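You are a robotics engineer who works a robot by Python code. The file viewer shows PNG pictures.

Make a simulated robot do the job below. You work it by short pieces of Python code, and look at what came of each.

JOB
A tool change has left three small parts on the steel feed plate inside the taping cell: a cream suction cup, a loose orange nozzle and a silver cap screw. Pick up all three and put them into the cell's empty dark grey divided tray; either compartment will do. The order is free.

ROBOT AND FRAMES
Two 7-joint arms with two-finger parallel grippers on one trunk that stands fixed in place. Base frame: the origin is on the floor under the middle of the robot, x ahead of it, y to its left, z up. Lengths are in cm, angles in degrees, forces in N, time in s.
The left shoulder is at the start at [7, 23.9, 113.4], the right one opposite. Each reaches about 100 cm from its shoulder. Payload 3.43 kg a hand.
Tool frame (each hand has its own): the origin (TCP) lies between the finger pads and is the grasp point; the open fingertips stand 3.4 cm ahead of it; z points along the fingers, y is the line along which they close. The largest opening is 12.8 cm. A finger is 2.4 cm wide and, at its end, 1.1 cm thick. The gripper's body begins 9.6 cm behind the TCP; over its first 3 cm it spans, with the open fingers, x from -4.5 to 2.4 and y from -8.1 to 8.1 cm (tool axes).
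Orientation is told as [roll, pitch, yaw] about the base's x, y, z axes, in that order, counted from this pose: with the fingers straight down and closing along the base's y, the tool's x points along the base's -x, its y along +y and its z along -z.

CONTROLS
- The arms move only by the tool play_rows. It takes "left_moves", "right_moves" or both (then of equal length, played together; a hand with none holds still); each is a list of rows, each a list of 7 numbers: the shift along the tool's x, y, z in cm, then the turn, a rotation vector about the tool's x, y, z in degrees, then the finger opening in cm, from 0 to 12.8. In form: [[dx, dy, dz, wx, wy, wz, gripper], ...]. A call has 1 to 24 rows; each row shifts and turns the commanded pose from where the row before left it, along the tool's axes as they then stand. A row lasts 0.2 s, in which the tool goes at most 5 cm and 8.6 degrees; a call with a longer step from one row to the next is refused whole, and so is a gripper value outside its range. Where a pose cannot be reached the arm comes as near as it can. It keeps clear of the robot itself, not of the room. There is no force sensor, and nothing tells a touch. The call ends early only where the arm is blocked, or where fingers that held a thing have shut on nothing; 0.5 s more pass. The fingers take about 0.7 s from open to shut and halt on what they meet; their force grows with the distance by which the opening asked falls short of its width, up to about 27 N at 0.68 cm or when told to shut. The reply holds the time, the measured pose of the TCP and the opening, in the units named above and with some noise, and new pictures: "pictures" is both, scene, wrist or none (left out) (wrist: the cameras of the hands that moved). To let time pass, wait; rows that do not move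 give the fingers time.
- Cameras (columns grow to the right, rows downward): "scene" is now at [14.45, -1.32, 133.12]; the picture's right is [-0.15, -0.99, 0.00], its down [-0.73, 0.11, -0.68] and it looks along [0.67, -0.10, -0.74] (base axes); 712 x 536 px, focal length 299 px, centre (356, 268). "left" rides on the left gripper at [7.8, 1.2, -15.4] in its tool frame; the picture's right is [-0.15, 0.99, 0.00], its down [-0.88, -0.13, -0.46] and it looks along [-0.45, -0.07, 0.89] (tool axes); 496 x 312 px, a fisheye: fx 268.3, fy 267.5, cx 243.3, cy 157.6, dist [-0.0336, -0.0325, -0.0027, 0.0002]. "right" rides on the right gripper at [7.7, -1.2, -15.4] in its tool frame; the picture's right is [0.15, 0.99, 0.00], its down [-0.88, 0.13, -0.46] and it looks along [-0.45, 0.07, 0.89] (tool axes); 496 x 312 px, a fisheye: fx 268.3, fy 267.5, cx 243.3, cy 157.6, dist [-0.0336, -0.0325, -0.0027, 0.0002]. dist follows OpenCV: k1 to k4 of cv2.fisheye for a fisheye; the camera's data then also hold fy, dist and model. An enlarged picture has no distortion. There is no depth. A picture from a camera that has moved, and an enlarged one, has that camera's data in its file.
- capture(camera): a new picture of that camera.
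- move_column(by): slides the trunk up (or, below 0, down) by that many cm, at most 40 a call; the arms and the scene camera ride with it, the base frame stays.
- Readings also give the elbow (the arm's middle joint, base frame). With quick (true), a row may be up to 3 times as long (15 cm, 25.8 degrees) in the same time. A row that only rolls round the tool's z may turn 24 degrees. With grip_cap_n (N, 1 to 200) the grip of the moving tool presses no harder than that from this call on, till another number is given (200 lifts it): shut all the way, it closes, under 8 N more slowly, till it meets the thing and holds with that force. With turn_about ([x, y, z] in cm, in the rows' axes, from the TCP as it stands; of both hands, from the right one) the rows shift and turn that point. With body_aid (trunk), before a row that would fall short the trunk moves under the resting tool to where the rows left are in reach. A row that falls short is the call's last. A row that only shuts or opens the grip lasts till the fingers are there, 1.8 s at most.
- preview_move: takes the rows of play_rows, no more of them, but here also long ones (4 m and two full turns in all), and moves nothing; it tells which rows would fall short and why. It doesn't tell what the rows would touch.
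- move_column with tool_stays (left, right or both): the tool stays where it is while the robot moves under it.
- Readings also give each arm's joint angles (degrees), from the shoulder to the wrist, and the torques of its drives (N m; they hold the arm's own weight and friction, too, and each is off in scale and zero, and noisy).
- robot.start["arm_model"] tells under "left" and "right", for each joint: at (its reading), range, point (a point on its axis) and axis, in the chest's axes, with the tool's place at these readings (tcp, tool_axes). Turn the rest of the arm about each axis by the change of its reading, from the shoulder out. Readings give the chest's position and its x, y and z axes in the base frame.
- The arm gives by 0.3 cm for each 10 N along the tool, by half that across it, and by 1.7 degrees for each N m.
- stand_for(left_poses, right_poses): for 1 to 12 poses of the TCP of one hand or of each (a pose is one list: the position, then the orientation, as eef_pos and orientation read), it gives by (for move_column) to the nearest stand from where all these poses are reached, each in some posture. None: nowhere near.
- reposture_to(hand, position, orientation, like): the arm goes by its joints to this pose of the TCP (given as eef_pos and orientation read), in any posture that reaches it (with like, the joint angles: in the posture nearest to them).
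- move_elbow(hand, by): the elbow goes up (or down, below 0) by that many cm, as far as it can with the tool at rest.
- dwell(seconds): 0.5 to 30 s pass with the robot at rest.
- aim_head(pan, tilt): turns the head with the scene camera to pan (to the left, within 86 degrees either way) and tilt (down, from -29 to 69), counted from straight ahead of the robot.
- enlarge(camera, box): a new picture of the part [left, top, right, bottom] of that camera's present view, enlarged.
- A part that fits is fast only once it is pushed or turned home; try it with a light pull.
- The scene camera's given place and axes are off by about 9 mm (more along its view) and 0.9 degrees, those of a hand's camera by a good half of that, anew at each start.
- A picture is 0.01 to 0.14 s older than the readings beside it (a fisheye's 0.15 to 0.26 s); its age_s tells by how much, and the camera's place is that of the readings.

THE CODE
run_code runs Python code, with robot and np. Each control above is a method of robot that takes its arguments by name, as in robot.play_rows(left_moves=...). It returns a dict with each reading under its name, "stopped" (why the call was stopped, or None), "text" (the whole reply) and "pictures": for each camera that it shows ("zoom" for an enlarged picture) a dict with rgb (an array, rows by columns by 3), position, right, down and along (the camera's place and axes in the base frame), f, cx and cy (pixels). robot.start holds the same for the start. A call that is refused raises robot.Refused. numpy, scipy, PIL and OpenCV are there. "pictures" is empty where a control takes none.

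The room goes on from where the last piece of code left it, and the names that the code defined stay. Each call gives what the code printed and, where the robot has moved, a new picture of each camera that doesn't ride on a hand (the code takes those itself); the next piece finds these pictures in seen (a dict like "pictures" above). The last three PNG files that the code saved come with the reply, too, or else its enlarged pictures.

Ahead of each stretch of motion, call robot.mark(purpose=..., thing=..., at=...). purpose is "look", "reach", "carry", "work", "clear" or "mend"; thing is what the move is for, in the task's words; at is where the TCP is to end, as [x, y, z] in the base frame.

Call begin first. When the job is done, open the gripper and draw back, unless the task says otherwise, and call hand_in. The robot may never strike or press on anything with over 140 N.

Request:
begin()

```text
The code runs in /workdir/runs/start0.
t: 0.0
left_eef_pos: [41.31, 15.75, 111.55]
left_orientation: [-0.1, 0.1, 0.2]
left_grip_width: 12.79
left_joint angles: [108.1, 38.3, -71.6, 126.4, 119.7, -104.1, 94.2]
left_joint torques: [29.18, -1.27, 9.03, -3.72, 0.07, 0.02, -0.03]
left_elbow: [40.76, 48.19, 125.43]
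right_eef_pos: [33.6, -13.4, 121.33]
right_orientation: [0.0, 0.1, -0.2]
right_grip_width: 12.81
right_joint angles: [138.8, 36.7, -88.0, 124.1, -40.2, 93.0, -90.4]
right_joint torques: [14.36, -3.59, 6.96, -5.42, -0.04, -0.11, 0.13]
right_elbow: [30.75, -46.83, 140.82]
trunk travel left (down, up): [-61.4, 32.6]
chest position: [0.4, 0.06, 113.38]
chest axes: [[1.0, 0.0, -0.0033], [0.0, 1.0, -0.0001], [0.0033, 0.0001, 1.0]]
head pan, tilt: [-8.4, 47.1]
at 0 s; pictures: scene
```

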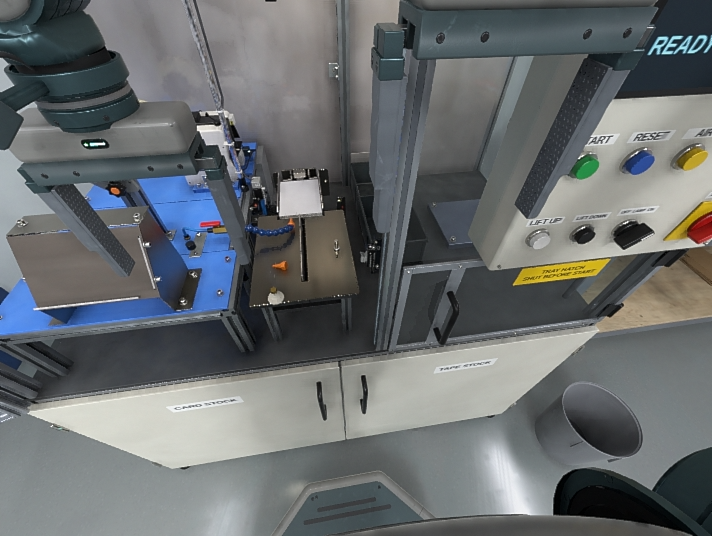

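```python
import json
print({k:v for k,v in robot.start.items() if k not in('pictures','text')})
from PIL import Image
def sv(p,n): Image.fromarray(p['rgb']).save(n)
def cam(p): return {k:v for k,v in p.items() if k!='rgb'}
r=robot.enlarge(camera='scene',box=[230,140,450,330]); z0=r['pictures']['zoom']; print(cam(z0)); sv(z0,'z0.png')
r=robot.capture(camera='left'); l0=r['pictures']['left']; print(cam(l0)); sv(l0,'l0.png')
r=robot.capture(camera='right'); r0=r['pictures']['right']; print(cam(r0)); sv(r0,'r0.png')
s0=robot.start['pictures']['scene']; print(cam(s0))
```

```text
{'stopped': None, 't': 0.0, 'left_eef_pos': [41.31, 15.75, 111.55], 'left_orientation': [-0.1, 0.1, 0.2], 'left_grip_width': 12.79, 'left_joint angles': [108.1, 38.3, -71.6, 126.4, 119.7, -104.1, 94.2], 'left_joint torques': [29.18, -1.27, 9.03, -3.72, 0.07, 0.02, -0.03], 'left_elbow': [40.76, 48.19, 125.43], 'right_eef_pos': [33.6, -13.4, 121.33], 'right_orientation': [0.0, 0.1, -0.2], 'right_grip_width': 12.81, 'right_joint angles': [138.8, 36.7, -88.0, 124.1, -40.2, 93.0, -90.4], 'right_joint torques': [14.36, -3.59, 6.96, -5.42, -0.04, -0.11, 0.13], 'right_elbow': [30.75, -46.83, 140.82], 'trunk travel left (down, up)': [-61.4, 32.6], 'chest position': [0.4, 0.06, 113.38], 'chest axes': [[1.0, 0.0, -0.0033], [0.0, 1.0, -0.0001], [0.0033, 0.0001, 1.0]], 'head pan, tilt': [-8.4, 47.1], 'arm_model': {'left': {'at': [108.09, 38.29, -71.59, 126.41, 119.73, -104.13, 94.24], 'range': [[-66.0, 170.0], [-23.0, 147.0], [-147.0, 147.0], [2.0, 144.0], [-164.0, 164.0], [-115.0, 115.0], [-172.0, 172.0]], 'point': [[6.62, 16.32, 0.06], [6.62, 23.94, 0.06], [16.2, 31.9, 3.22], [40.05, 48.05, 12.19], [42.11, 37.82, 16.39], [40.45, 15.68, 21.97], [40.47, 15.68, 16.47]], 'axis': [[0.0, -1.0, -0.0001], [-0.3136, -0.0001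, 0.9496], [-0.7452, -0.6197, -0.2462], [0.4834, -0.2479, -0.8396], [0.0728, 0.9671, -0.2436], [-0.9973, 0.0737, -0.0053], [-0.0054, -0.0001, 1.0]], 'slides': [False, False, False, False, False, False, False], 'tcp': [40.57, 15.69, -1.63], 'tool_axes': [[-1.0, -0.0002, -0.0054], [-0.0002, 1.0, 0.0001], [0.0054, 0.0001, -1.0]]}, 'right': {'at': [138.81, 36.7, -87.97, 124.11, -40.19, 92.99, -90.37], 'range': [[-66.0, 170.0], [-23.0, 147.0], [-147.0, 147.0], [2.0, 144.0], [-164.0, 164.0], [-115.0, 115.0], [-172.0, 172.0]], 'point': [[6.62, -16.34, 0.06], [6.62, -23.95, 0.06], [13.38, -31.63, 7.83], [30.35, -46.94, 27.53], [32.52, -36.33, 30.6], [32.68, -13.48, 31.82], [32.72, -13.47, 26.32]], 'axis': [[0.0, -1.0, -0.0001], [0.7547, 0.0, -0.656], [0.526, -0.5977, 0.6051], [-0.7682, -0.0284, 0.6396], [0.0073, 0.9986, 0.0531], [-1.0, 0.0076, -0.0063], [0.0063, 0.0009, -1.0]], 'slides': [False, False, False, False, False, False, False], 'tcp': [32.83, -13.46, 8.22], 'tool_axes': [[-1.0, 0.0011, -0.0063], [0.0011, 1.0, 0.001], [0.0063, 0.0009, -1.0]]}}}
{'position': array([ 14.45,  -1.32, 133.12]), 'right': array([-1.464e-01, -9.892e-01,  6.000e-04]), 'down': array([-0.7272,  0.1073, -0.678 ]), 'along': array([ 0.6706, -0.0997, -0.7351]), 'f': 844.3, 'cx': 401.1, 'cy': 361.1, 'age_s': 0.034}
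{'position': array([ 33.52,  16.78, 126.88]), 'right': array([ 0.1468,  0.9892, -0.0011]), 'down': array([ 0.8818, -0.1304,  0.4531]), 'along': array([ 0.4481, -0.0675, -0.8915]), 'f': 268.3, 'cx': 243.3, 'cy': 157.6, 'fy': 267.5, 'dist': array([-0.0336, -0.0325, -0.0027,  0.0002]), 'model': 'fisheye', 'age_s': 0.219}
{'position': array([ 25.89, -14.66, 136.64]), 'right': array([-0.1448,  0.9895,  0.0012]), 'down': array([0.8811, 0.1284, 0.4551]), 'along': array([ 0.4502,  0.067 , -0.8904]), 'f': 268.3, 'cx': 243.3, 'cy': 157.6, 'fy': 267.5, 'dist': array([-0.0336, -0.0325, -0.0027,  0.0002]), 'model': 'fisheye', 'age_s': 0.211}
{'position': array([ 14.45,  -1.32, 133.12]), 'right': array([-1.464e-01, -9.892e-01,  6.000e-04]), 'down': array([-0.7272,  0.1073, -0.678 ]), 'along': array([ 0.6706, -0.0997, -0.7351]), 'f': 299.3, 'cx': 356.0, 'cy': 268.0, 'age_s': 0.034}
at 0 s; pictures: z0.png, l0.png, r0.png
```

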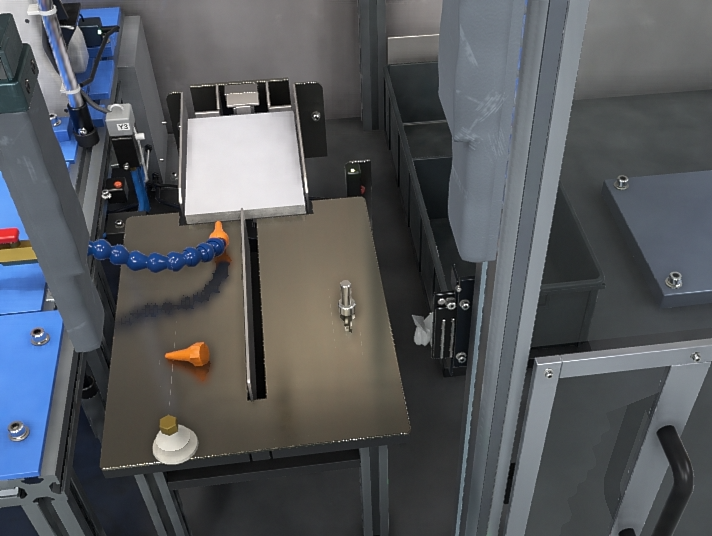

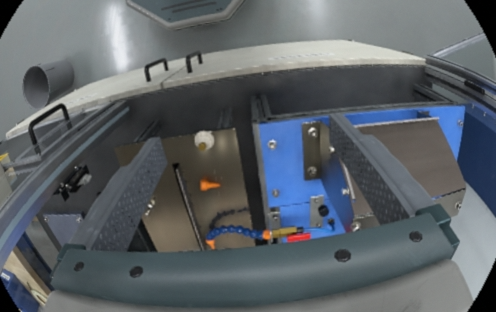

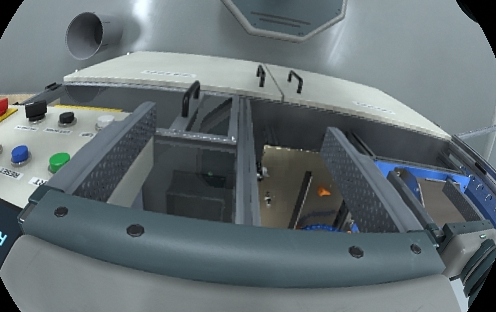

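```python
r=robot.enlarge(camera='scene',box=[330,120,510,290]); z1=r['pictures']['zoom']; print(cam(z1)); sv(z1,'z1.png')
r=robot.enlarge(camera='left',box=[100,100,300,260]); z2=r['pictures']['zoom']; print(cam(z2)); sv(z2,'z2.png')
r=robot.enlarge(camera='right',box=[130,110,370,240]); z3=r['pictures']['zoom']; print(cam(z3)); sv(z3,'z3.png')
```

```text
{'position': array([ 14.45,  -1.32, 133.12]), 'right': array([-1.464e-01, -9.892e-01,  6.000e-04]), 'down': array([-0.7272,  0.1073, -0.678 ]), 'along': array([ 0.6706, -0.0997, -0.7351]), 'f': 943.7, 'cx': 154.2, 'cy': 466.6, 'age_s': 0.034}
{'position': array([ 33.52,  16.78, 126.88]), 'right': array([ 0.1468,  0.9892, -0.0011]), 'down': array([ 0.8818, -0.1304,  0.4531]), 'along': array([ 0.4481, -0.0675, -0.8915]), 'f': 567.2, 'cx': 366.5, 'cy': 186.7, 'age_s': 0.219}
{'position': array([ 25.89, -14.66, 136.64]), 'right': array([-0.1448,  0.9895,  0.0012]), 'down': array([0.8811, 0.1284, 0.4551]), 'along': array([ 0.4502,  0.067 , -0.8904]), 'f': 490.4, 'cx': 231.3, 'cy': 209.9, 'age_s': 0.211}
at 0 s; pictures: z1.png, z2.png, z3.png
```

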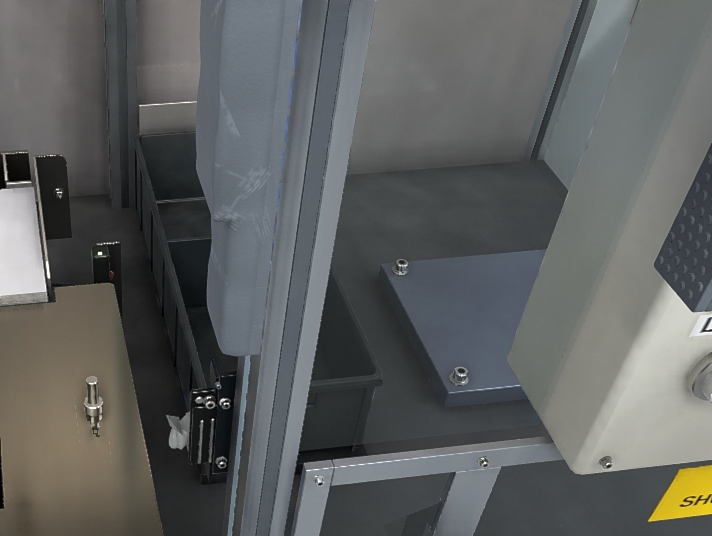

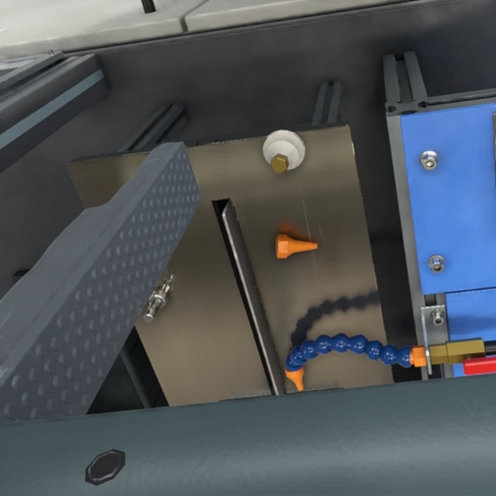

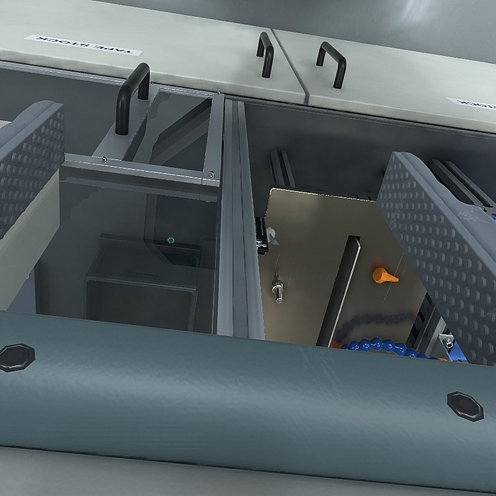

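```python
import cv2
def ray(p,u,v):
    if p.get('model')=='fisheye':
        K=np.array([[p['f'],0,p['cx']],[0,p['fy'],p['cy']],[0,0,1.]])
        x,y=cv2.fisheye.undistortPoints(np.array([[[u,v]]],float),K,np.array(p['dist'],float))[0,0]
    else:
        x=(u-p['cx'])/p['f']; y=(v-p['cy'])/p['f']
    d=np.array(p['along'])+x*np.array(p['right'])+y*np.array(p['down'])
    return np.array(p['position'],float), d/np.linalg.norm(d)
def tri(*obs):
    A=np.zeros((3,3));b=np.zeros(3);R=[ray(*o) for o in obs]
    for o,d in R:
        M=np.eye(3)-np.outer(d,d);A+=M;b+=M@o
    X=np.linalg.solve(A,b)
    return X.round(2),[round(float(np.linalg.norm(np.cross(X-o,d))),2) for o,d in R]
def onz(p,u,v,z):
    o,d=ray(p,u,v); return (o+d*(z-o[2])/d[2]).round(2)
def proj(p,X):
    X=np.array(X,float)-p['position']; c=np.array([X@p['right'],X@p['down'],X@p['along']])
    if p.get('model')=='fisheye':
        K=np.array([[p['f'],0,p['cx']],[0,p['fy'],p['cy']],[0,0,1.]])
        return cv2.fisheye.distortPoints(np.array([[c[:2]/c[2]]]),K,np.array(p['dist'],float))[0,0]
    return np.array([p['cx']+p['f']*c[0]/c[2],p['cy']+p['f']*c[1]/c[2]])
print('nozzle tip',tri((z0,165,356),(z2,317,246),(z3,398,280)))
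print('nozzle tip',tri((z0,165,356),(z2,317,246)),tri((z2,317,246),(z3,398,280)))
print('cup top',tri((z0,168,422),(z2,279,165)))
print('screw',tri((z0,346,284),(z2,149,317),(z3,280,298)))
print('plate FR',tri((z0,411,432),(z2,68,162),(z3,271,188)))
print('plate FL',tri((z0,102,469),(z2,349,125)))
print('slot end',tri((z0,258,399),(z2,221,200),(z3,354,236)))
print('hose tip',tri((z0,219,221),(z2,301,390)))
print('hatch corner',tri((z0,532,358),(z3,220,180)))
print('tray corner',tri((z1,381,379),(z3,86,275)))
```

```text
nozzle tip (array([56.3 ,  9.28, 89.98]), [0.37, 0.31, 0.52])
nozzle tip (array([57.05,  9.27, 89.45]), [0.14, 0.14]) (array([56.33,  9.44, 89.68]), [0.37, 0.37])
cup top (array([48.82,  8.33, 91.89]), [0.25, 0.25])
screw (array([59.19, -4.11, 92.36]), [0.32, 0.33, 0.64])
plate FR (array([47.01, -7.06, 89.82]), [0.56, 0.13, 0.62])
plate FL (array([47.86, 13.11, 88.99]), [0.42, 0.42])
slot end (array([51.53,  2.92, 89.69]), [0.42, 0.26, 0.57])
hose tip (array([71.11,  5.29, 90.23]), [0.01, 0.01])
hatch corner (array([ 41.71, -12.7 , 101.65]), [0.78, 0.78])
tray corner (array([ 65.69, -27.51,  83.4 ]), [0.84, 0.84])
at 0 s; pictures: none, as the robot has not moved
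```

```python
r=robot.enlarge(camera='scene',box=[245,245,325,315]); z4=r['pictures']['zoom']; print(cam(z4)); sv(z4,'z4.png')
r=robot.enlarge(camera='scene',box=[315,225,395,285]); z5=r['pictures']['zoom']; print(cam(z5)); sv(z5,'z5.png')
r=robot.enlarge(camera='left',box=[130,120,250,230]); z6=r['pictures']['zoom']; print(cam(z6)); sv(z6,'z6.png')
r=robot.enlarge(camera='right',box=[245,160,345,220]); z7=r['pictures']['zoom']; print(cam(z7)); 
```

```text
{'position': array([ 14.45,  -1.32, 133.12]), 'right': array([-1.464e-01, -9.892e-01,  6.000e-04]), 'down': array([-0.7272,  0.1073, -0.678 ]), 'along': array([ 0.6706, -0.0997, -0.7351]), 'f': 2291.8, 'cx': 899.7, 'cy': 176.1, 'age_s': 0.034}
{'position': array([ 14.45,  -1.32, 133.12]), 'right': array([-1.464e-01, -9.892e-01,  6.000e-04]), 'down': array([-0.7272,  0.1073, -0.678 ]), 'along': array([ 0.6706, -0.0997, -0.7351]), 'f': 2663.7, 'cx': 364.9, 'cy': 383.7, 'age_s': 0.034}
{'position': array([ 33.52,  16.78, 126.88]), 'right': array([ 0.1468,  0.9892, -0.0011]), 'down': array([ 0.8818, -0.1304,  0.4531]), 'along': array([ 0.4481, -0.0675, -0.8915]), 'f': 1006.3, 'cx': 470.2, 'cy': 173.4, 'age_s': 0.219}
{'position': array([ 25.89, -14.66, 136.64]), 'right': array([-0.1448,  0.9895,  0.0012]), 'down': array([0.8811, 0.1284, 0.4551]), 'along': array([ 0.4502,  0.067 , -0.8904]), 'f': 1228.0, 'cx': -7.8, 'cy': 87.4, 'age_s': 0.211}
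at 0 s; pictures: z4.png, z5.png, z6.png
```

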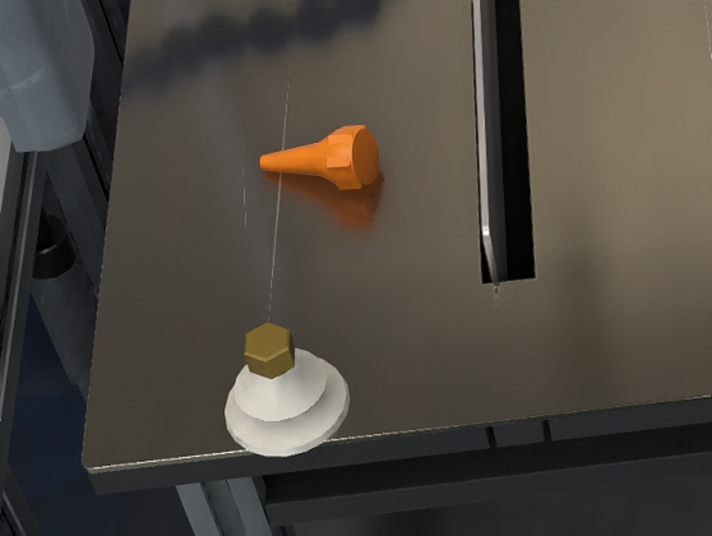

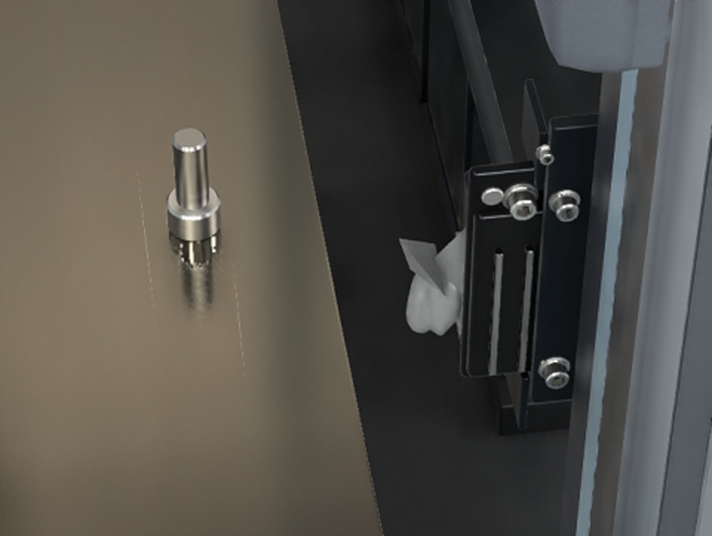

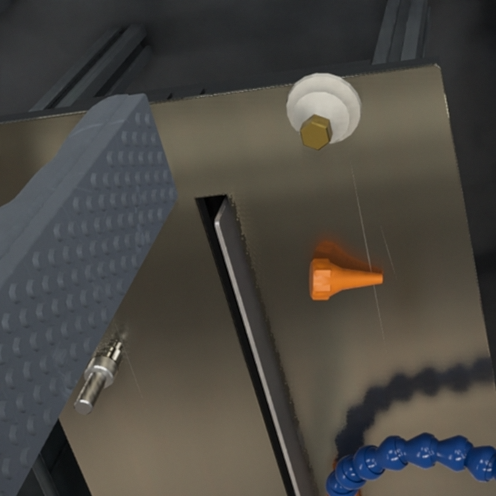

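```python
robot.mark(purpose='look',thing='taping cell opening',at=[41.3,15.8,111.6])
r=robot.aim_head(pan=8,tilt=12); s1=r['pictures']['scene']; print(cam(s1)); print(r['text'])
```

```text
{'position': array([ 16.38,   1.54, 139.46]), 'right': array([ 1.382e-01, -9.904e-01, -4.000e-04]), 'down': array([-0.2095, -0.0288, -0.9774]), 'along': array([ 0.968 ,  0.1351, -0.2114]), 'f': 299.3, 'cx': 356.0, 'cy': 268.0, 'age_s': 0.049}
t: 1.4
left_eef_pos: [41.34, 15.78, 111.57]
left_orientation: [-0.1, 0.1, 0.2]
left_grip_width: 12.79
left_joint angles: [108.1, 38.3, -71.6, 126.3, 119.8, -104.2, 94.2]
left_joint torques: [29.26, -1.28, 9.02, -3.75, 0.07, 0.05, -0.05]
left_elbow: [40.76, 48.19, 125.43]
right_eef_pos: [33.63, -13.38, 121.36]
right_orientation: [0.0, 0.2, -0.2]
right_grip_width: 12.81
right_joint angles: [138.8, 36.7, -88.0, 124.0, -40.2, 93.0, -90.4]
right_joint torques: [15.02, -3.89, 6.58, -5.61, 0.04, -0.06, 0.08]
right_elbow: [30.75, -46.83, 140.82]
trunk travel left (down, up): [-61.4, 32.6]
chest position: [0.4, 0.06, 113.38]
chest axes: [[1.0, 0.0, -0.0033], [0.0, 1.0, -0.0001], [0.0033, 0.0001, 1.0]]
head pan, tilt: [7.9, 12.0]
at 1 s; pictures: scene
```

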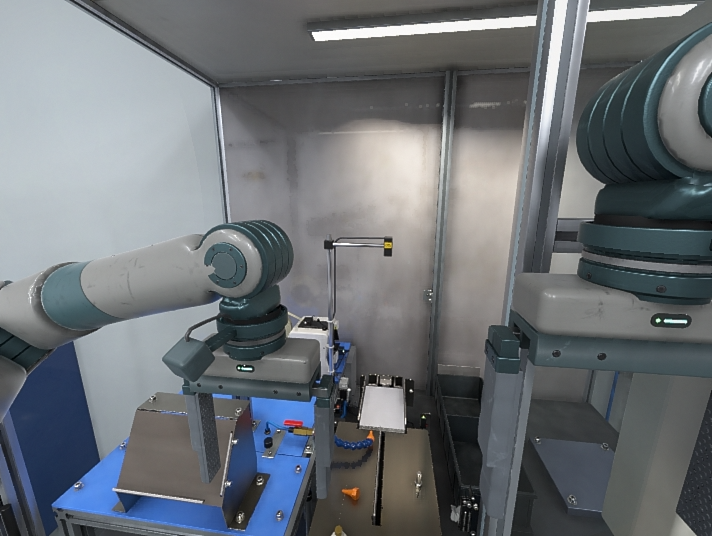

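```python
r=robot.enlarge(camera='scene',box=[390,350,560,536]); z8=r['pictures']['zoom']; print(cam(z8)); sv(z8,'z8.png')
r=robot.enlarge(camera='scene',box=[280,220,480,420]); z9=r['pictures']['zoom']; print(cam(z9)); sv(z9,'z9.png')
r=robot.enlarge(camera='scene',box=[270,390,460,536]); z10=r['pictures']['zoom']; print(cam(z10)); sv(z10,'z10.png')
```

```text
{'position': array([ 16.38,   1.54, 139.46]), 'right': array([ 1.382e-01, -9.904e-01, -4.000e-04]), 'down': array([-0.2095, -0.0288, -0.9774]), 'along': array([ 0.968 ,  0.1351, -0.2114]), 'f': 862.5, 'cx': 13.1, 'cy': -236.3, 'age_s': 0.049}
{'position': array([ 16.38,   1.54, 139.46]), 'right': array([ 1.382e-01, -9.904e-01, -4.000e-04]), 'down': array([-0.2095, -0.0288, -0.9774]), 'along': array([ 0.968 ,  0.1351, -0.2114]), 'f': 802.1, 'cx': 291.7, 'cy': 128.6, 'age_s': 0.049}
{'position': array([ 16.38,   1.54, 139.46]), 'right': array([ 1.382e-01, -9.904e-01, -4.000e-04]), 'down': array([-0.2095, -0.0288, -0.9774]), 'along': array([ 0.968 ,  0.1351, -0.2114]), 'f': 1098.8, 'cx': 323.0, 'cy': -447.9, 'age_s': 0.049}
at 1 s; pictures: z8.png, z9.png, z10.png
```

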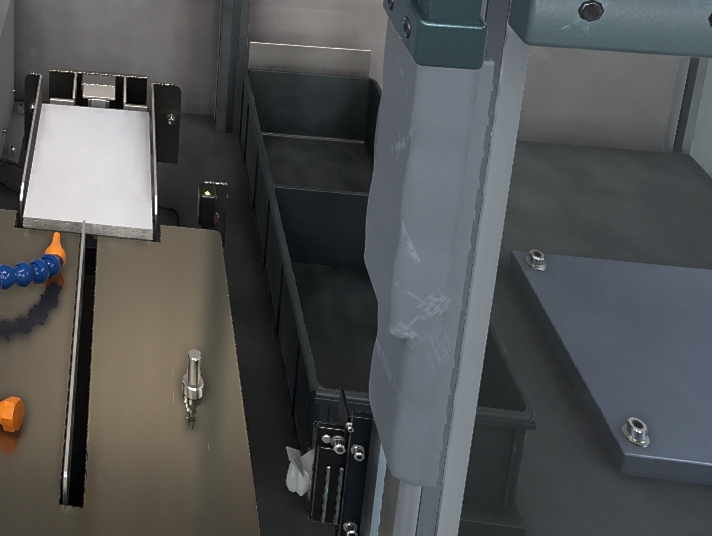

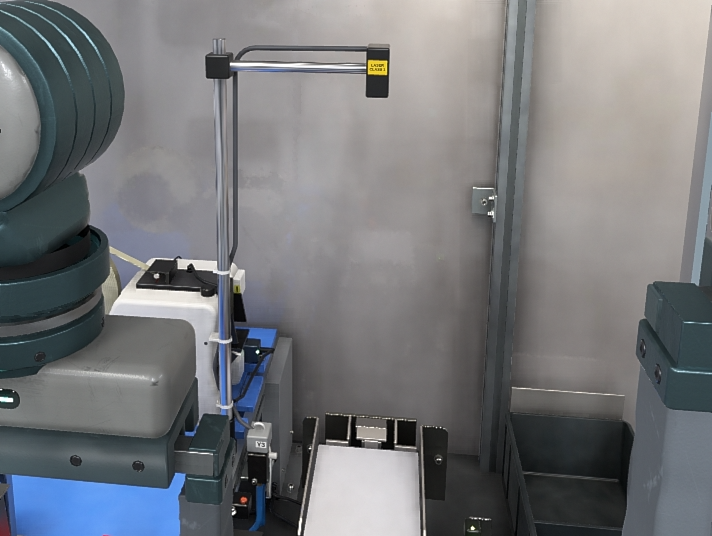

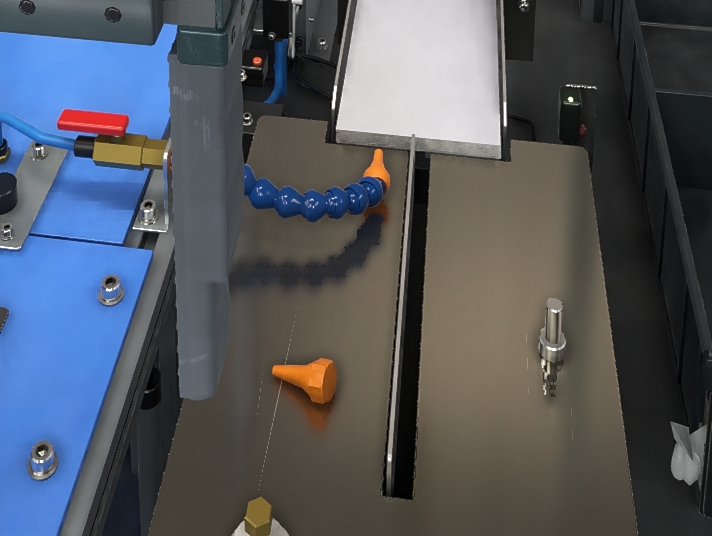

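```python
print('tray FR',tri((z1,381,379),(z3,86,275),(z8,533,419)))
print('tray FL', tri((z8,312,391),(z3,198,289)))
print('tray BL',tri((z1,136,136),(z8,246,69)))
print('tray div L',tri((z1,166,241),(z8,274,188)))
for z in (80,82,83,84,85,86):
    print(z,'FL',onz(z8,312,391,z),'FR',onz(z8,533,419,z),'BL',onz(z8,246,69,z),'BR',onz(z8,378,79,z),'div',onz(z8,274,188,z), onz(z3,86,275,z))
print('bracket screw',tri((z5,523,207),(z8,339,445)), tri((z5,557,376),(z8,351,531)))
print('blue screw1',tri((z0,40,335),(z2,436,263),(z10,111,287)))
print('blue screw2',tri((z0,18,430),(z2,429,160),(z10,42,456)))
print('mast base',tri((z0,89,133),(z9,226,440)))
print('Y3',tri((z0,123,126),(z9,260,446)))
print('plate BR',tri((z0,364,197),(z10,587,147)),onz(z0,364,197,89.3),onz(z10,587,147,89.3))
print('hose mid',tri((z0,157,263),(z2,340,343),(z10,313,206)))
print('blade', tri((z4,486,230),(z6,217,220),(z10,389,457)))
sv(z7,'z7.png')
r=robot.enlarge(camera='left',box=[0,80,160,260]); z11=r['pictures']['zoom']; print(cam(z11)); sv(z11,'z11.png')
r=robot.enlarge(camera='right',box=[150,140,270,230]); z12=r['pictures']['zoom']; print(cam(z12)); sv(z12,'z12.png')
```

```text
tray FR (array([ 66.89, -27.35,  83.2 ]), [0.22, 1.7, 1.74])
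tray FL (array([ 65.65, -12.57,  84.92]), [1.53, 1.53])
tray BL (array([134.68, -16.6 ,  68.65]), [0.04, 0.04])
tray div L (array([108.49, -16.65,  69.15]), [0.05, 0.05])
80 FL [ 72.04 -13.23  80.  ] FR [ 71.97 -28.6   80.  ] BL [115.7  -13.66  80.  ] BR [115.66 -29.24  80.  ] div [ 94.25 -13.8   80.  ] [ 67.5  -28.93  80.  ]
82 FL [ 70.17 -12.73  82.  ] FR [ 70.1  -27.59  82.  ] BL [112.36 -13.15  82.  ] BR [112.32 -28.2   82.  ] div [ 91.63 -13.29  82.  ] [ 66.04 -28.42  82.  ]
83 FL [ 69.24 -12.48  83.  ] FR [ 69.17 -27.08  83.  ] BL [110.69 -12.9   83.  ] BR [110.65 -27.68  83.  ] div [ 90.32 -13.03  83.  ] [ 65.3  -28.17  83.  ]
84 FL [ 68.3  -12.23  84.  ] FR [ 68.23 -26.58  84.  ] BL [109.02 -12.64  84.  ] BR [108.99 -27.17  84.  ] div [ 89.01 -12.77  84.  ] [ 64.57 -27.92  84.  ]
85 FL [ 67.36 -11.98  85.  ] FR [ 67.3  -26.07  85.  ] BL [107.34 -12.38  85.  ] BR [107.32 -26.65  85.  ] div [ 87.7  -12.51  85.  ] [ 63.83 -27.67  85.  ]
86 FL [ 66.43 -11.74  86.  ] FR [ 66.36 -25.56  86.  ] BL [105.67 -12.13  86.  ] BR [105.65 -26.13  86.  ] div [ 86.39 -12.26  86.  ] [ 63.1  -27.41  86.  ]
bracket screw (array([ 62.12, -12.45,  86.81]), [0.02, 0.02]) (array([ 61.79, -13.58,  80.72]), [0.01, 0.01])
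blue screw1 (array([59.61, 18.16, 91.07]), [0.66, 0.75, 1.2])
blue screw2 (array([50.68, 18.25, 91.62]), [0.79, 0.85, 1.24])
mast base (array([116.07,  24.86,  72.19]), [0.04, 0.04])
Y3 (array([102.83,  17.52,  80.69]), [0.02, 0.02])
plate BR (array([95.91, -9.03, 73.08]), [0.04, 0.04]) [73.89 -6.92 89.3 ] [76.5  -6.48 89.3 ]
hose mid (array([66.18,  9.59, 91.14]), [0.55, 0.58, 1.12])
blade (array([52.25,  3.62, 92.19]), [0.73, 0.66, 1.22])
{'position': array([ 33.56,  16.81, 126.91]), 'right': array([ 0.1467,  0.9892, -0.0013]), 'down': array([ 0.8823, -0.1303,  0.4522]), 'along': array([ 0.4471, -0.0675, -0.892 ]), 'f': 356.2, 'cx': 610.6, 'cy': 209.0, 'age_s': 0.201}
{'position': array([ 25.94, -14.63, 136.68]), 'right': array([-0.1449,  0.9895,  0.0013]), 'down': array([0.8816, 0.1285, 0.4542]), 'along': array([ 0.4492,  0.067 , -0.8909]), 'f': 1038.0, 'cx': 389.4, 'cy': 132.2, 'age_s': 0.193}
at 1 s; pictures: z7.png, z11.png, z12.png
```

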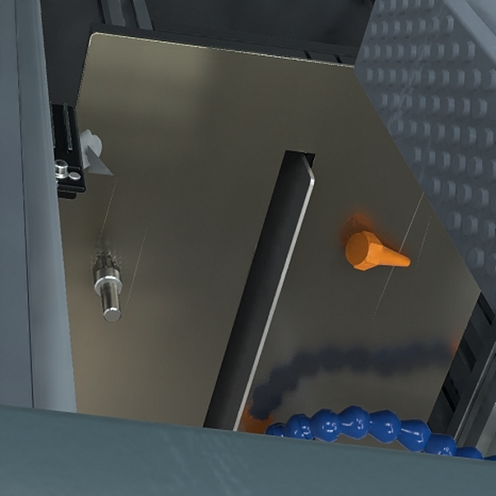

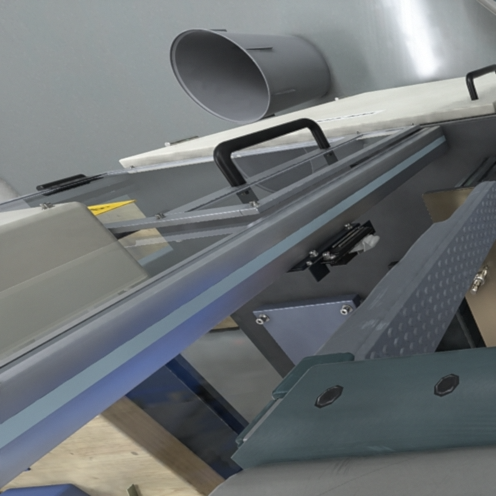

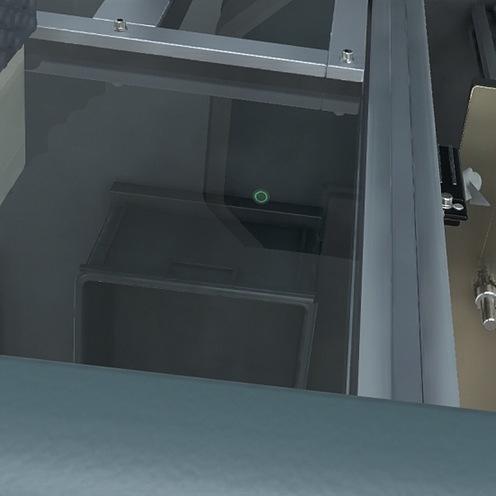

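```python
from scipy.optimize import least_squares
from scipy.spatial.transform import Rotation as Rot
for p in (s0,s1,z0,z1,z4,z5,z8,z9,z10): p['c']='scene'
for p in (l0,z2,z6,z11): p['c']='left'
for p in (r0,z3,z7,z12): p['c']='right'
OBS={
'noz_tip':[(z4,261,162),(z6,383,278),(z7,410,262),(z10,273,371)],
'cup_top':[(z4,268,338),(z6,316,136),(z10,259,508)],
'screw_top':[(z5,189,137),(z6,83,408),(z7,112,315),(z10,554,303)],
'plate_FR':[(z0,411,432),(z2,68,162),(z7,91,33)],
'plate_FL':[(z4,84,468),(z6,440,64)],
'slot_R':[(z4,535,278),(z6,195,197),(z7,286,150),(z10,413,499)],
'slot_L':[(z4,482,283),(z6,228,194),(z7,315,153),(z10,382,495)],
'plate_BR':[(z0,364,197),(z10,587,147)],
'bs1':[(z0,40,333),(z2,437,263),(z10,111,283)],
'bs2':[(z0,17,429),(z2,430,160),(z10,42,451)],
'brk_screw':[(z5,524,210),(z8,339,446),(z7,61,168)],
'tray_FR':[(z1,382,379),(z12,77,270),(z8,535,419)],
'tray_FL':[(z12,317,298),(z8,312,392)],
'tray_BL':[(z1,136,136),(z8,246,69)],
'tray_divL':[(z1,166,241),(z8,274,188)],
'gp_s1':[(z1,401,263),(z8,537,256)],
'gp_s2':[(z1,460,373),(z8,637,426),(z11,346,311)],
'hatch_s1':[(z1,319,481),(z12,348,55)],
'hatch_s2':[(z1,484,462),(z12,120,23)],
'card_FR':[(z0,305,207),(z10,500,146)],
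}
def corr(p,e):
    q=dict(p); R=np.array([p['right'],p['down'],p['along']]).T
    R2=R@Rot.from_rotvec(np.radians(e[3:6])).as_matrix()
    q['position']=p['position']+R@e[:3]; q['right'],q['down'],q['along']=R2.T
    q['f']=p['f']*(1+e[6])
    if 'fy' in p: q['fy']=p['fy']*(1+e[6])
    return q
CAMS=['scene','left','right']
SIG={'scene':[.5,.5,.9,.5,.5,.5,.004],'left':[.3,.3,.5,.3,.3,.3,.004],'right':[.3,.3,.5,.3,.3,.3,.004]}
def BA(OBS,flat=('plate_FR','plate_FL','slot_R','slot_L','plate_BR'),known={},verbose=True):
    names=list(OBS); X0=np.array([tri(*OBS[n])[0] if len(OBS[n])>1 else known[n][0] for n in names])
    def res(v):
        E={c:v[7*i:7*i+7] for i,c in enumerate(CAMS)}; X=v[21:].reshape(-1,3); out=[]
        for n,x in zip(names,X):
            for p,u,w in OBS[n]:
                s=np.hypot(1.2,p['f']*0.0012)
                out+=list((proj(corr(p,E[p['c']]),x)-[u,w])/s)
        for c in CAMS: out+=list(E[c]/SIG[c])
        for g in (flat,('tray_FR','tray_FL','tray_BL')):
            zz=np.array([X[names.index(n)][2] for n in g]); out+=list((zz-zz.mean())/.1)
        for n,(k,s) in known.items(): out+=list((X[names.index(n)]-k)/s)
        return np.array(out)
    s=least_squares(res,np.r_[np.zeros(21),X0.ravel()],loss='soft_l1',x_scale='jac')
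    E={c:s.x[7*i:7*i+7] for i,c in enumerate(CAMS)}; X=dict(zip(names,s.x[21:].reshape(-1,3)))
    C=np.sqrt(np.diag(np.linalg.inv(s.jac.T@s.jac)))[21:].reshape(-1,3)
    if verbose:
        for c in CAMS: print(c,E[c].round(3))
        for n,sd in zip(names,C): print(n,X[n].round(2),sd.round(2),[round(float(np.linalg.norm(proj(corr(p,E[p['c']]),X[n])-[u,w])),1) for p,u,w in OBS[n]])
    return E,X
E,X=BA(OBS)
```

```text
scene [-0.046 -0.518 -2.573 -0.776  0.33   0.046  0.   ]
left [-0.146 -0.079  0.339  0.033 -0.161  0.032  0.   ]
right [ 0.077  0.126  0.581 -0.545  0.138 -0.074  0.001]
noz_tip [56.18  9.33 90.15] [0.63 0.29 0.84] [0.6, 1.4, 0.4, 2.6]
cup_top [48.3   8.47 92.41] [0.5  0.27 0.75] [0.3, 0.1, 0.2]
screw_top [59.26 -4.13 92.66] [0.65 0.29 0.8 ] [0.6, 0.7, 0.6, 0.8]
plate_FR [47.09 -7.12 89.75] [0.49 0.29 0.81] [0.3, 1.9, 1.1]
plate_FL [47.13 13.28 89.78] [0.49 0.31 0.8 ] [0.4, 0.2]
slot_R [51.4   2.32 89.81] [0.54 0.27 0.8 ] [1.2, 0.8, 0.6, 0.4]
slot_L [51.44  3.67 89.77] [0.54 0.27 0.8 ] [1.5, 1.2, 0.8, 1.0]
plate_BR [73.16 -7.17 89.78] [0.83 0.33 0.81] [0.4, 0.3]
bs1 [58.32 18.05 91.63] [0.78 0.38 0.95] [1.3, 2.3, 1.0]
bs2 [49.83 18.38 91.59] [0.58 0.36 0.85] [1.2, 1.3, 1.8]
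brk_screw [ 46.54  -9.17 101.92] [0.46 0.28 0.65] [2.9, 0.3, 1.1]
tray_FR [ 65.53 -27.78  83.79] [0.97 0.63 1.21] [0.4, 0.6, 0.6]
tray_FL [ 65.52 -13.06  83.8 ] [0.96 0.39 1.21] [0.6, 0.5]
tray_BL [106.   -13.56  83.79] [1.73 0.48 1.21] [0.8, 0.7]
tray_divL [ 82.47 -12.91  86.74] [2.9  0.65 2.27] [0.1, 0.1]
gp_s1 [ 86.56 -37.44  78.89] [3.62 1.87 3.08] [0.3, 0.2]
gp_s2 [ 72.57 -38.9   76.52] [1.17 0.89 1.45] [0.2, 0.3, 0.9]
hatch_s1 [ 41.59 -13.66 100.86] [0.4  0.3  0.67] [0.3, 0.2]
hatch_s2 [ 41.49 -22.   100.98] [0.42 0.39 0.71] [0.4, 0.3]
card_FR [72.84 -1.92 89.51] [2.18 0.32 1.89] [0.0, 0.0]
at 1 s; pictures: none, as the robot has not moved
```

```python
C=lambda p: corr(p,E[p['c']])
def onp(p,u,v,ax,val):
    o,d=ray(C(p),u,v); return (o+d*(val-o[ax])/d[ax]).round(2)
def T(*obs): return tri(*[(C(p),u,v) for p,u,v in obs])
print('far floor',onp(z8,300,137,0,105.3))
print('div top',onp(z8,274,188,2,83.5),onp(z8,365,195,2,83.5))
print('div floor',onp(z8,330,265,0,86))
print('white',T((z5,430,295),(z7,92,150),(z11,368,243),(z8,297,472)))
print('white tip',T((z5,399,238),(z7,114,175),(z8,286,447)))
print('brk low screw',T((z5,557,376),(z8,351,531),(z11,355,226)))
print('brk corner TL',T((z5,470,167),(z7,84,192),(z8,315,422)))
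print('brk corner BL',T((z5,462,375),(z7,74,104),(z8,309,520)))
print('brk top',T((z5,529,79),(z8,344,388),(z11,318,281)))
# post edges: rays in plan
for n,p,u,v in [('sceneA left',z0,457,530),('sceneA left',z0,477,270),('sceneA right',z0,535,290),('sceneA right',z0,587,3),('sceneB left',s1,539,5),('sceneB left',s1,512,270),('sceneB right',s1,589,5),('right cam left',z12,459,400),('right cam left',z12,427,5),('right cam right',z12,358,390),('left cam back',z11,450,150),('left cam back',z11,0,490),('left cam back',z11,200,338),('left cam front',z11,0,366),('left cam front',z11,415,127)]:
    print(n,[tuple(onp(p,u,v,0,x)) for x in (41.5,45.5)], onp(p,u,v,1,-9))
print('post foot',T((s0,374,349),(z11,440,126)), 'deck',T((z0,372,537),(z2,178,104)))
print('hose',T((z0,157,263),(z2,340,343),(z10,313,206)),'blade', T((z4,486,230),(z6,217,220),(z10,389,457),(z7,312,180)))
print('valve',T((z2,468,368),(z10,128,118)))
print('blue corner',T((z2,401,115),(z0,38,478)))
print('cover', T((s0,146,207),(s1,250,399)),T((s0,158,296),(s1,222,517),(l0,352,125)))
print(robot.preview_move(left_moves=[[-7,-7,10,0,0,0,6]]))
```

```text
far floor [105.3  -20.09  75.92]
div top [ 86.6  -13.76  83.5 ] [ 86.77 -21.99  83.5 ]
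div floor [ 86.   -19.28  76.18]
white (array([47.41, -7.74, 99.11]), [0.09, 0.04, 0.14, 0.03])
white tip (array([ 47.37,  -7.1 , 100.58]), [0.04, 0.01, 0.05])
brk low screw (array([ 46.65, -10.11,  97.06]), [0.06, 0.02, 0.05])
brk corner TL (array([ 47.13,  -8.28, 102.41]), [0.06, 0.06, 0.07])
brk corner BL (array([46.76, -8.31, 97.19]), [0.11, 0.13, 0.05])
brk top (array([ 48.1 ,  -9.57, 103.53]), [0.05, 0.07, 0.03])
sceneA left [(np.float64(41.5), np.float64(-9.4), np.float64(85.8)), (np.float64(45.5), np.float64(-10.58), np.float64(78.81))] [40.12 -9.   88.2 ]
sceneA left [(np.float64(41.5), np.float64(-9.08), np.float64(109.08)), (np.float64(45.5), np.float64(-10.21), np.float64(105.38))] [ 41.22  -9.   109.34]
sceneA right [(np.float64(41.5), np.float64(-12.05), np.float64(107.4)), (np.float64(45.5), np.float64(-13.6), np.float64(103.46))] [ 33.61  -9.   115.18]
sceneA right [(np.float64(41.5), np.float64(-12.2), np.float64(121.45)), (np.float64(45.5), np.float64(-13.77), np.float64(119.49))] [ 33.33  -9.   125.45]
sceneB left [(np.float64(41.5), np.float64(-8.73), np.float64(154.49)), (np.float64(45.5), np.float64(-10.18), np.float64(156.52))] [ 42.26  -9.   154.87]
sceneB left [(np.float64(41.5), np.float64(-9.07), np.float64(134.36)), (np.float64(45.5), np.float64(-10.57), np.float64(133.46))] [ 41.32  -9.   134.4 ]
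sceneB right [(np.float64(41.5), np.float64(-12.15), np.float64(154.25)), (np.float64(45.5), np.float64(-14.1), np.float64(156.24))] [ 35.03  -9.   151.02]
right cam left [(np.float64(41.5), np.float64(-10.66), np.float64(118.91)), (np.float64(45.5), np.float64(-9.65), np.float64(114.35))] [ 48.06  -9.   111.43]
right cam left [(np.float64(41.5), np.float64(-10.5), np.float64(94.61)), (np.float64(45.5), np.float64(-9.45), np.float64(83.66))] [47.21 -9.   78.99]
right cam right [(np.float64(41.5), np.float64(-12.87), np.float64(118.95)), (np.float64(45.5), np.float64(-12.44), np.float64(114.4))] [77.64 -9.   77.89]
left cam back [(np.float64(41.5), np.float64(-0.05), np.float64(93.95)), (np.float64(45.5), np.float64(-8.53), np.float64(77.39))] [45.72 -9.   76.46]
left cam back [(np.float64(41.5), np.float64(0.07), np.float64(121.87)), (np.float64(45.5), np.float64(-8.34), np.float64(119.48))] [ 45.81  -9.   119.29]
left cam back [(np.float64(41.5), np.float64(-0.01), np.float64(116.97)), (np.float64(45.5), np.float64(-8.46), np.float64(112.09))] [ 45.75  -9.   111.78]
left cam front [(np.float64(41.5), np.float64(-8.08), np.float64(117.25)), (np.float64(45.5), np.float64(-20.63), np.float64(112.51))] [ 41.79  -9.   116.9 ]
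left cam front [(np.float64(41.5), np.float64(-11.76), np.float64(78.11)), (np.float64(45.5), np.float64(-26.19), np.float64(53.5))] [40.73 -9.   82.82]
post foot (array([42.35, -9.72, 75.44]), [0.03, 0.03]) deck (array([48.42, -4.25, 74.18]), [0.13, 0.13])
hose (array([65.02,  9.43, 91.29]), [0.64, 0.18, 0.81]) blade (array([51.98,  3.39, 91.15]), [0.04, 0.06, 0.02, 0.04])
valve (array([65.42, 19.31, 95.21]), [0.13, 0.13])
blue corner (array([46.67, 16.94, 90.3 ]), [0.1, 0.1])
cover (array([ 57.45,  26.17, 105.91]), [0.2, 0.2]) (array([47.69, 27.93, 93.44]), [0.97, 1.59, 1.75])
{'stopped': None, 'text': 'every row is in reach', 'every row is in reach': '', 'pictures': {}}
at 1 s; pictures: scene
```

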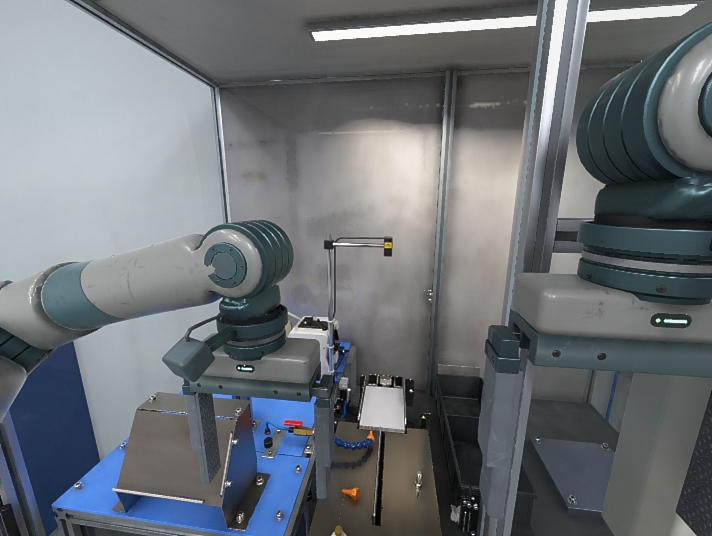

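```python
r=robot.enlarge(camera='scene',box=[130,200,400,520]); z13=r['pictures']['zoom']; z13['c']='scene'; print(cam(z13)); sv(z13,'z13.png')
r=robot.enlarge(camera='scene',box=[0,200,330,536]); z14=r['pictures']['zoom']; z14['c']='scene'; print(cam(z14)); sv(z14,'z14.png')
r=robot.enlarge(camera='left',box=[250,60,490,270]); z15=r['pictures']['zoom']; z15['c']='left'; print(cam(z15)); sv(z15,'z15.png')
```

```text
{'position': array([ 16.38,   1.54, 139.46]), 'right': array([ 1.382e-01, -9.904e-01, -4.000e-04]), 'down': array([-0.2095, -0.0288, -0.9774]), 'along': array([ 0.968 ,  0.1351, -0.2114]), 'f': 501.3, 'cx': 508.4, 'cy': 113.9, 'age_s': 0.049, 'c': 'scene'}
{'position': array([ 16.38,   1.54, 139.46]), 'right': array([ 1.382e-01, -9.904e-01, -4.000e-04]), 'down': array([-0.2095, -0.0288, -0.9774]), 'along': array([ 0.968 ,  0.1351, -0.2114]), 'f': 477.5, 'cx': 567.9, 'cy': 108.5, 'age_s': 0.049, 'c': 'scene'}
{'position': array([ 33.56,  16.81, 126.91]), 'right': array([ 0.1467,  0.9892, -0.0013]), 'down': array([ 0.8823, -0.1303,  0.4522]), 'along': array([ 0.4471, -0.0675, -0.892 ]), 'f': 174.4, 'cx': 121.8, 'cy': 121.8, 'age_s': 0.201, 'c': 'left'}
at 1 s; pictures: z13.png, z14.png, z15.png
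```

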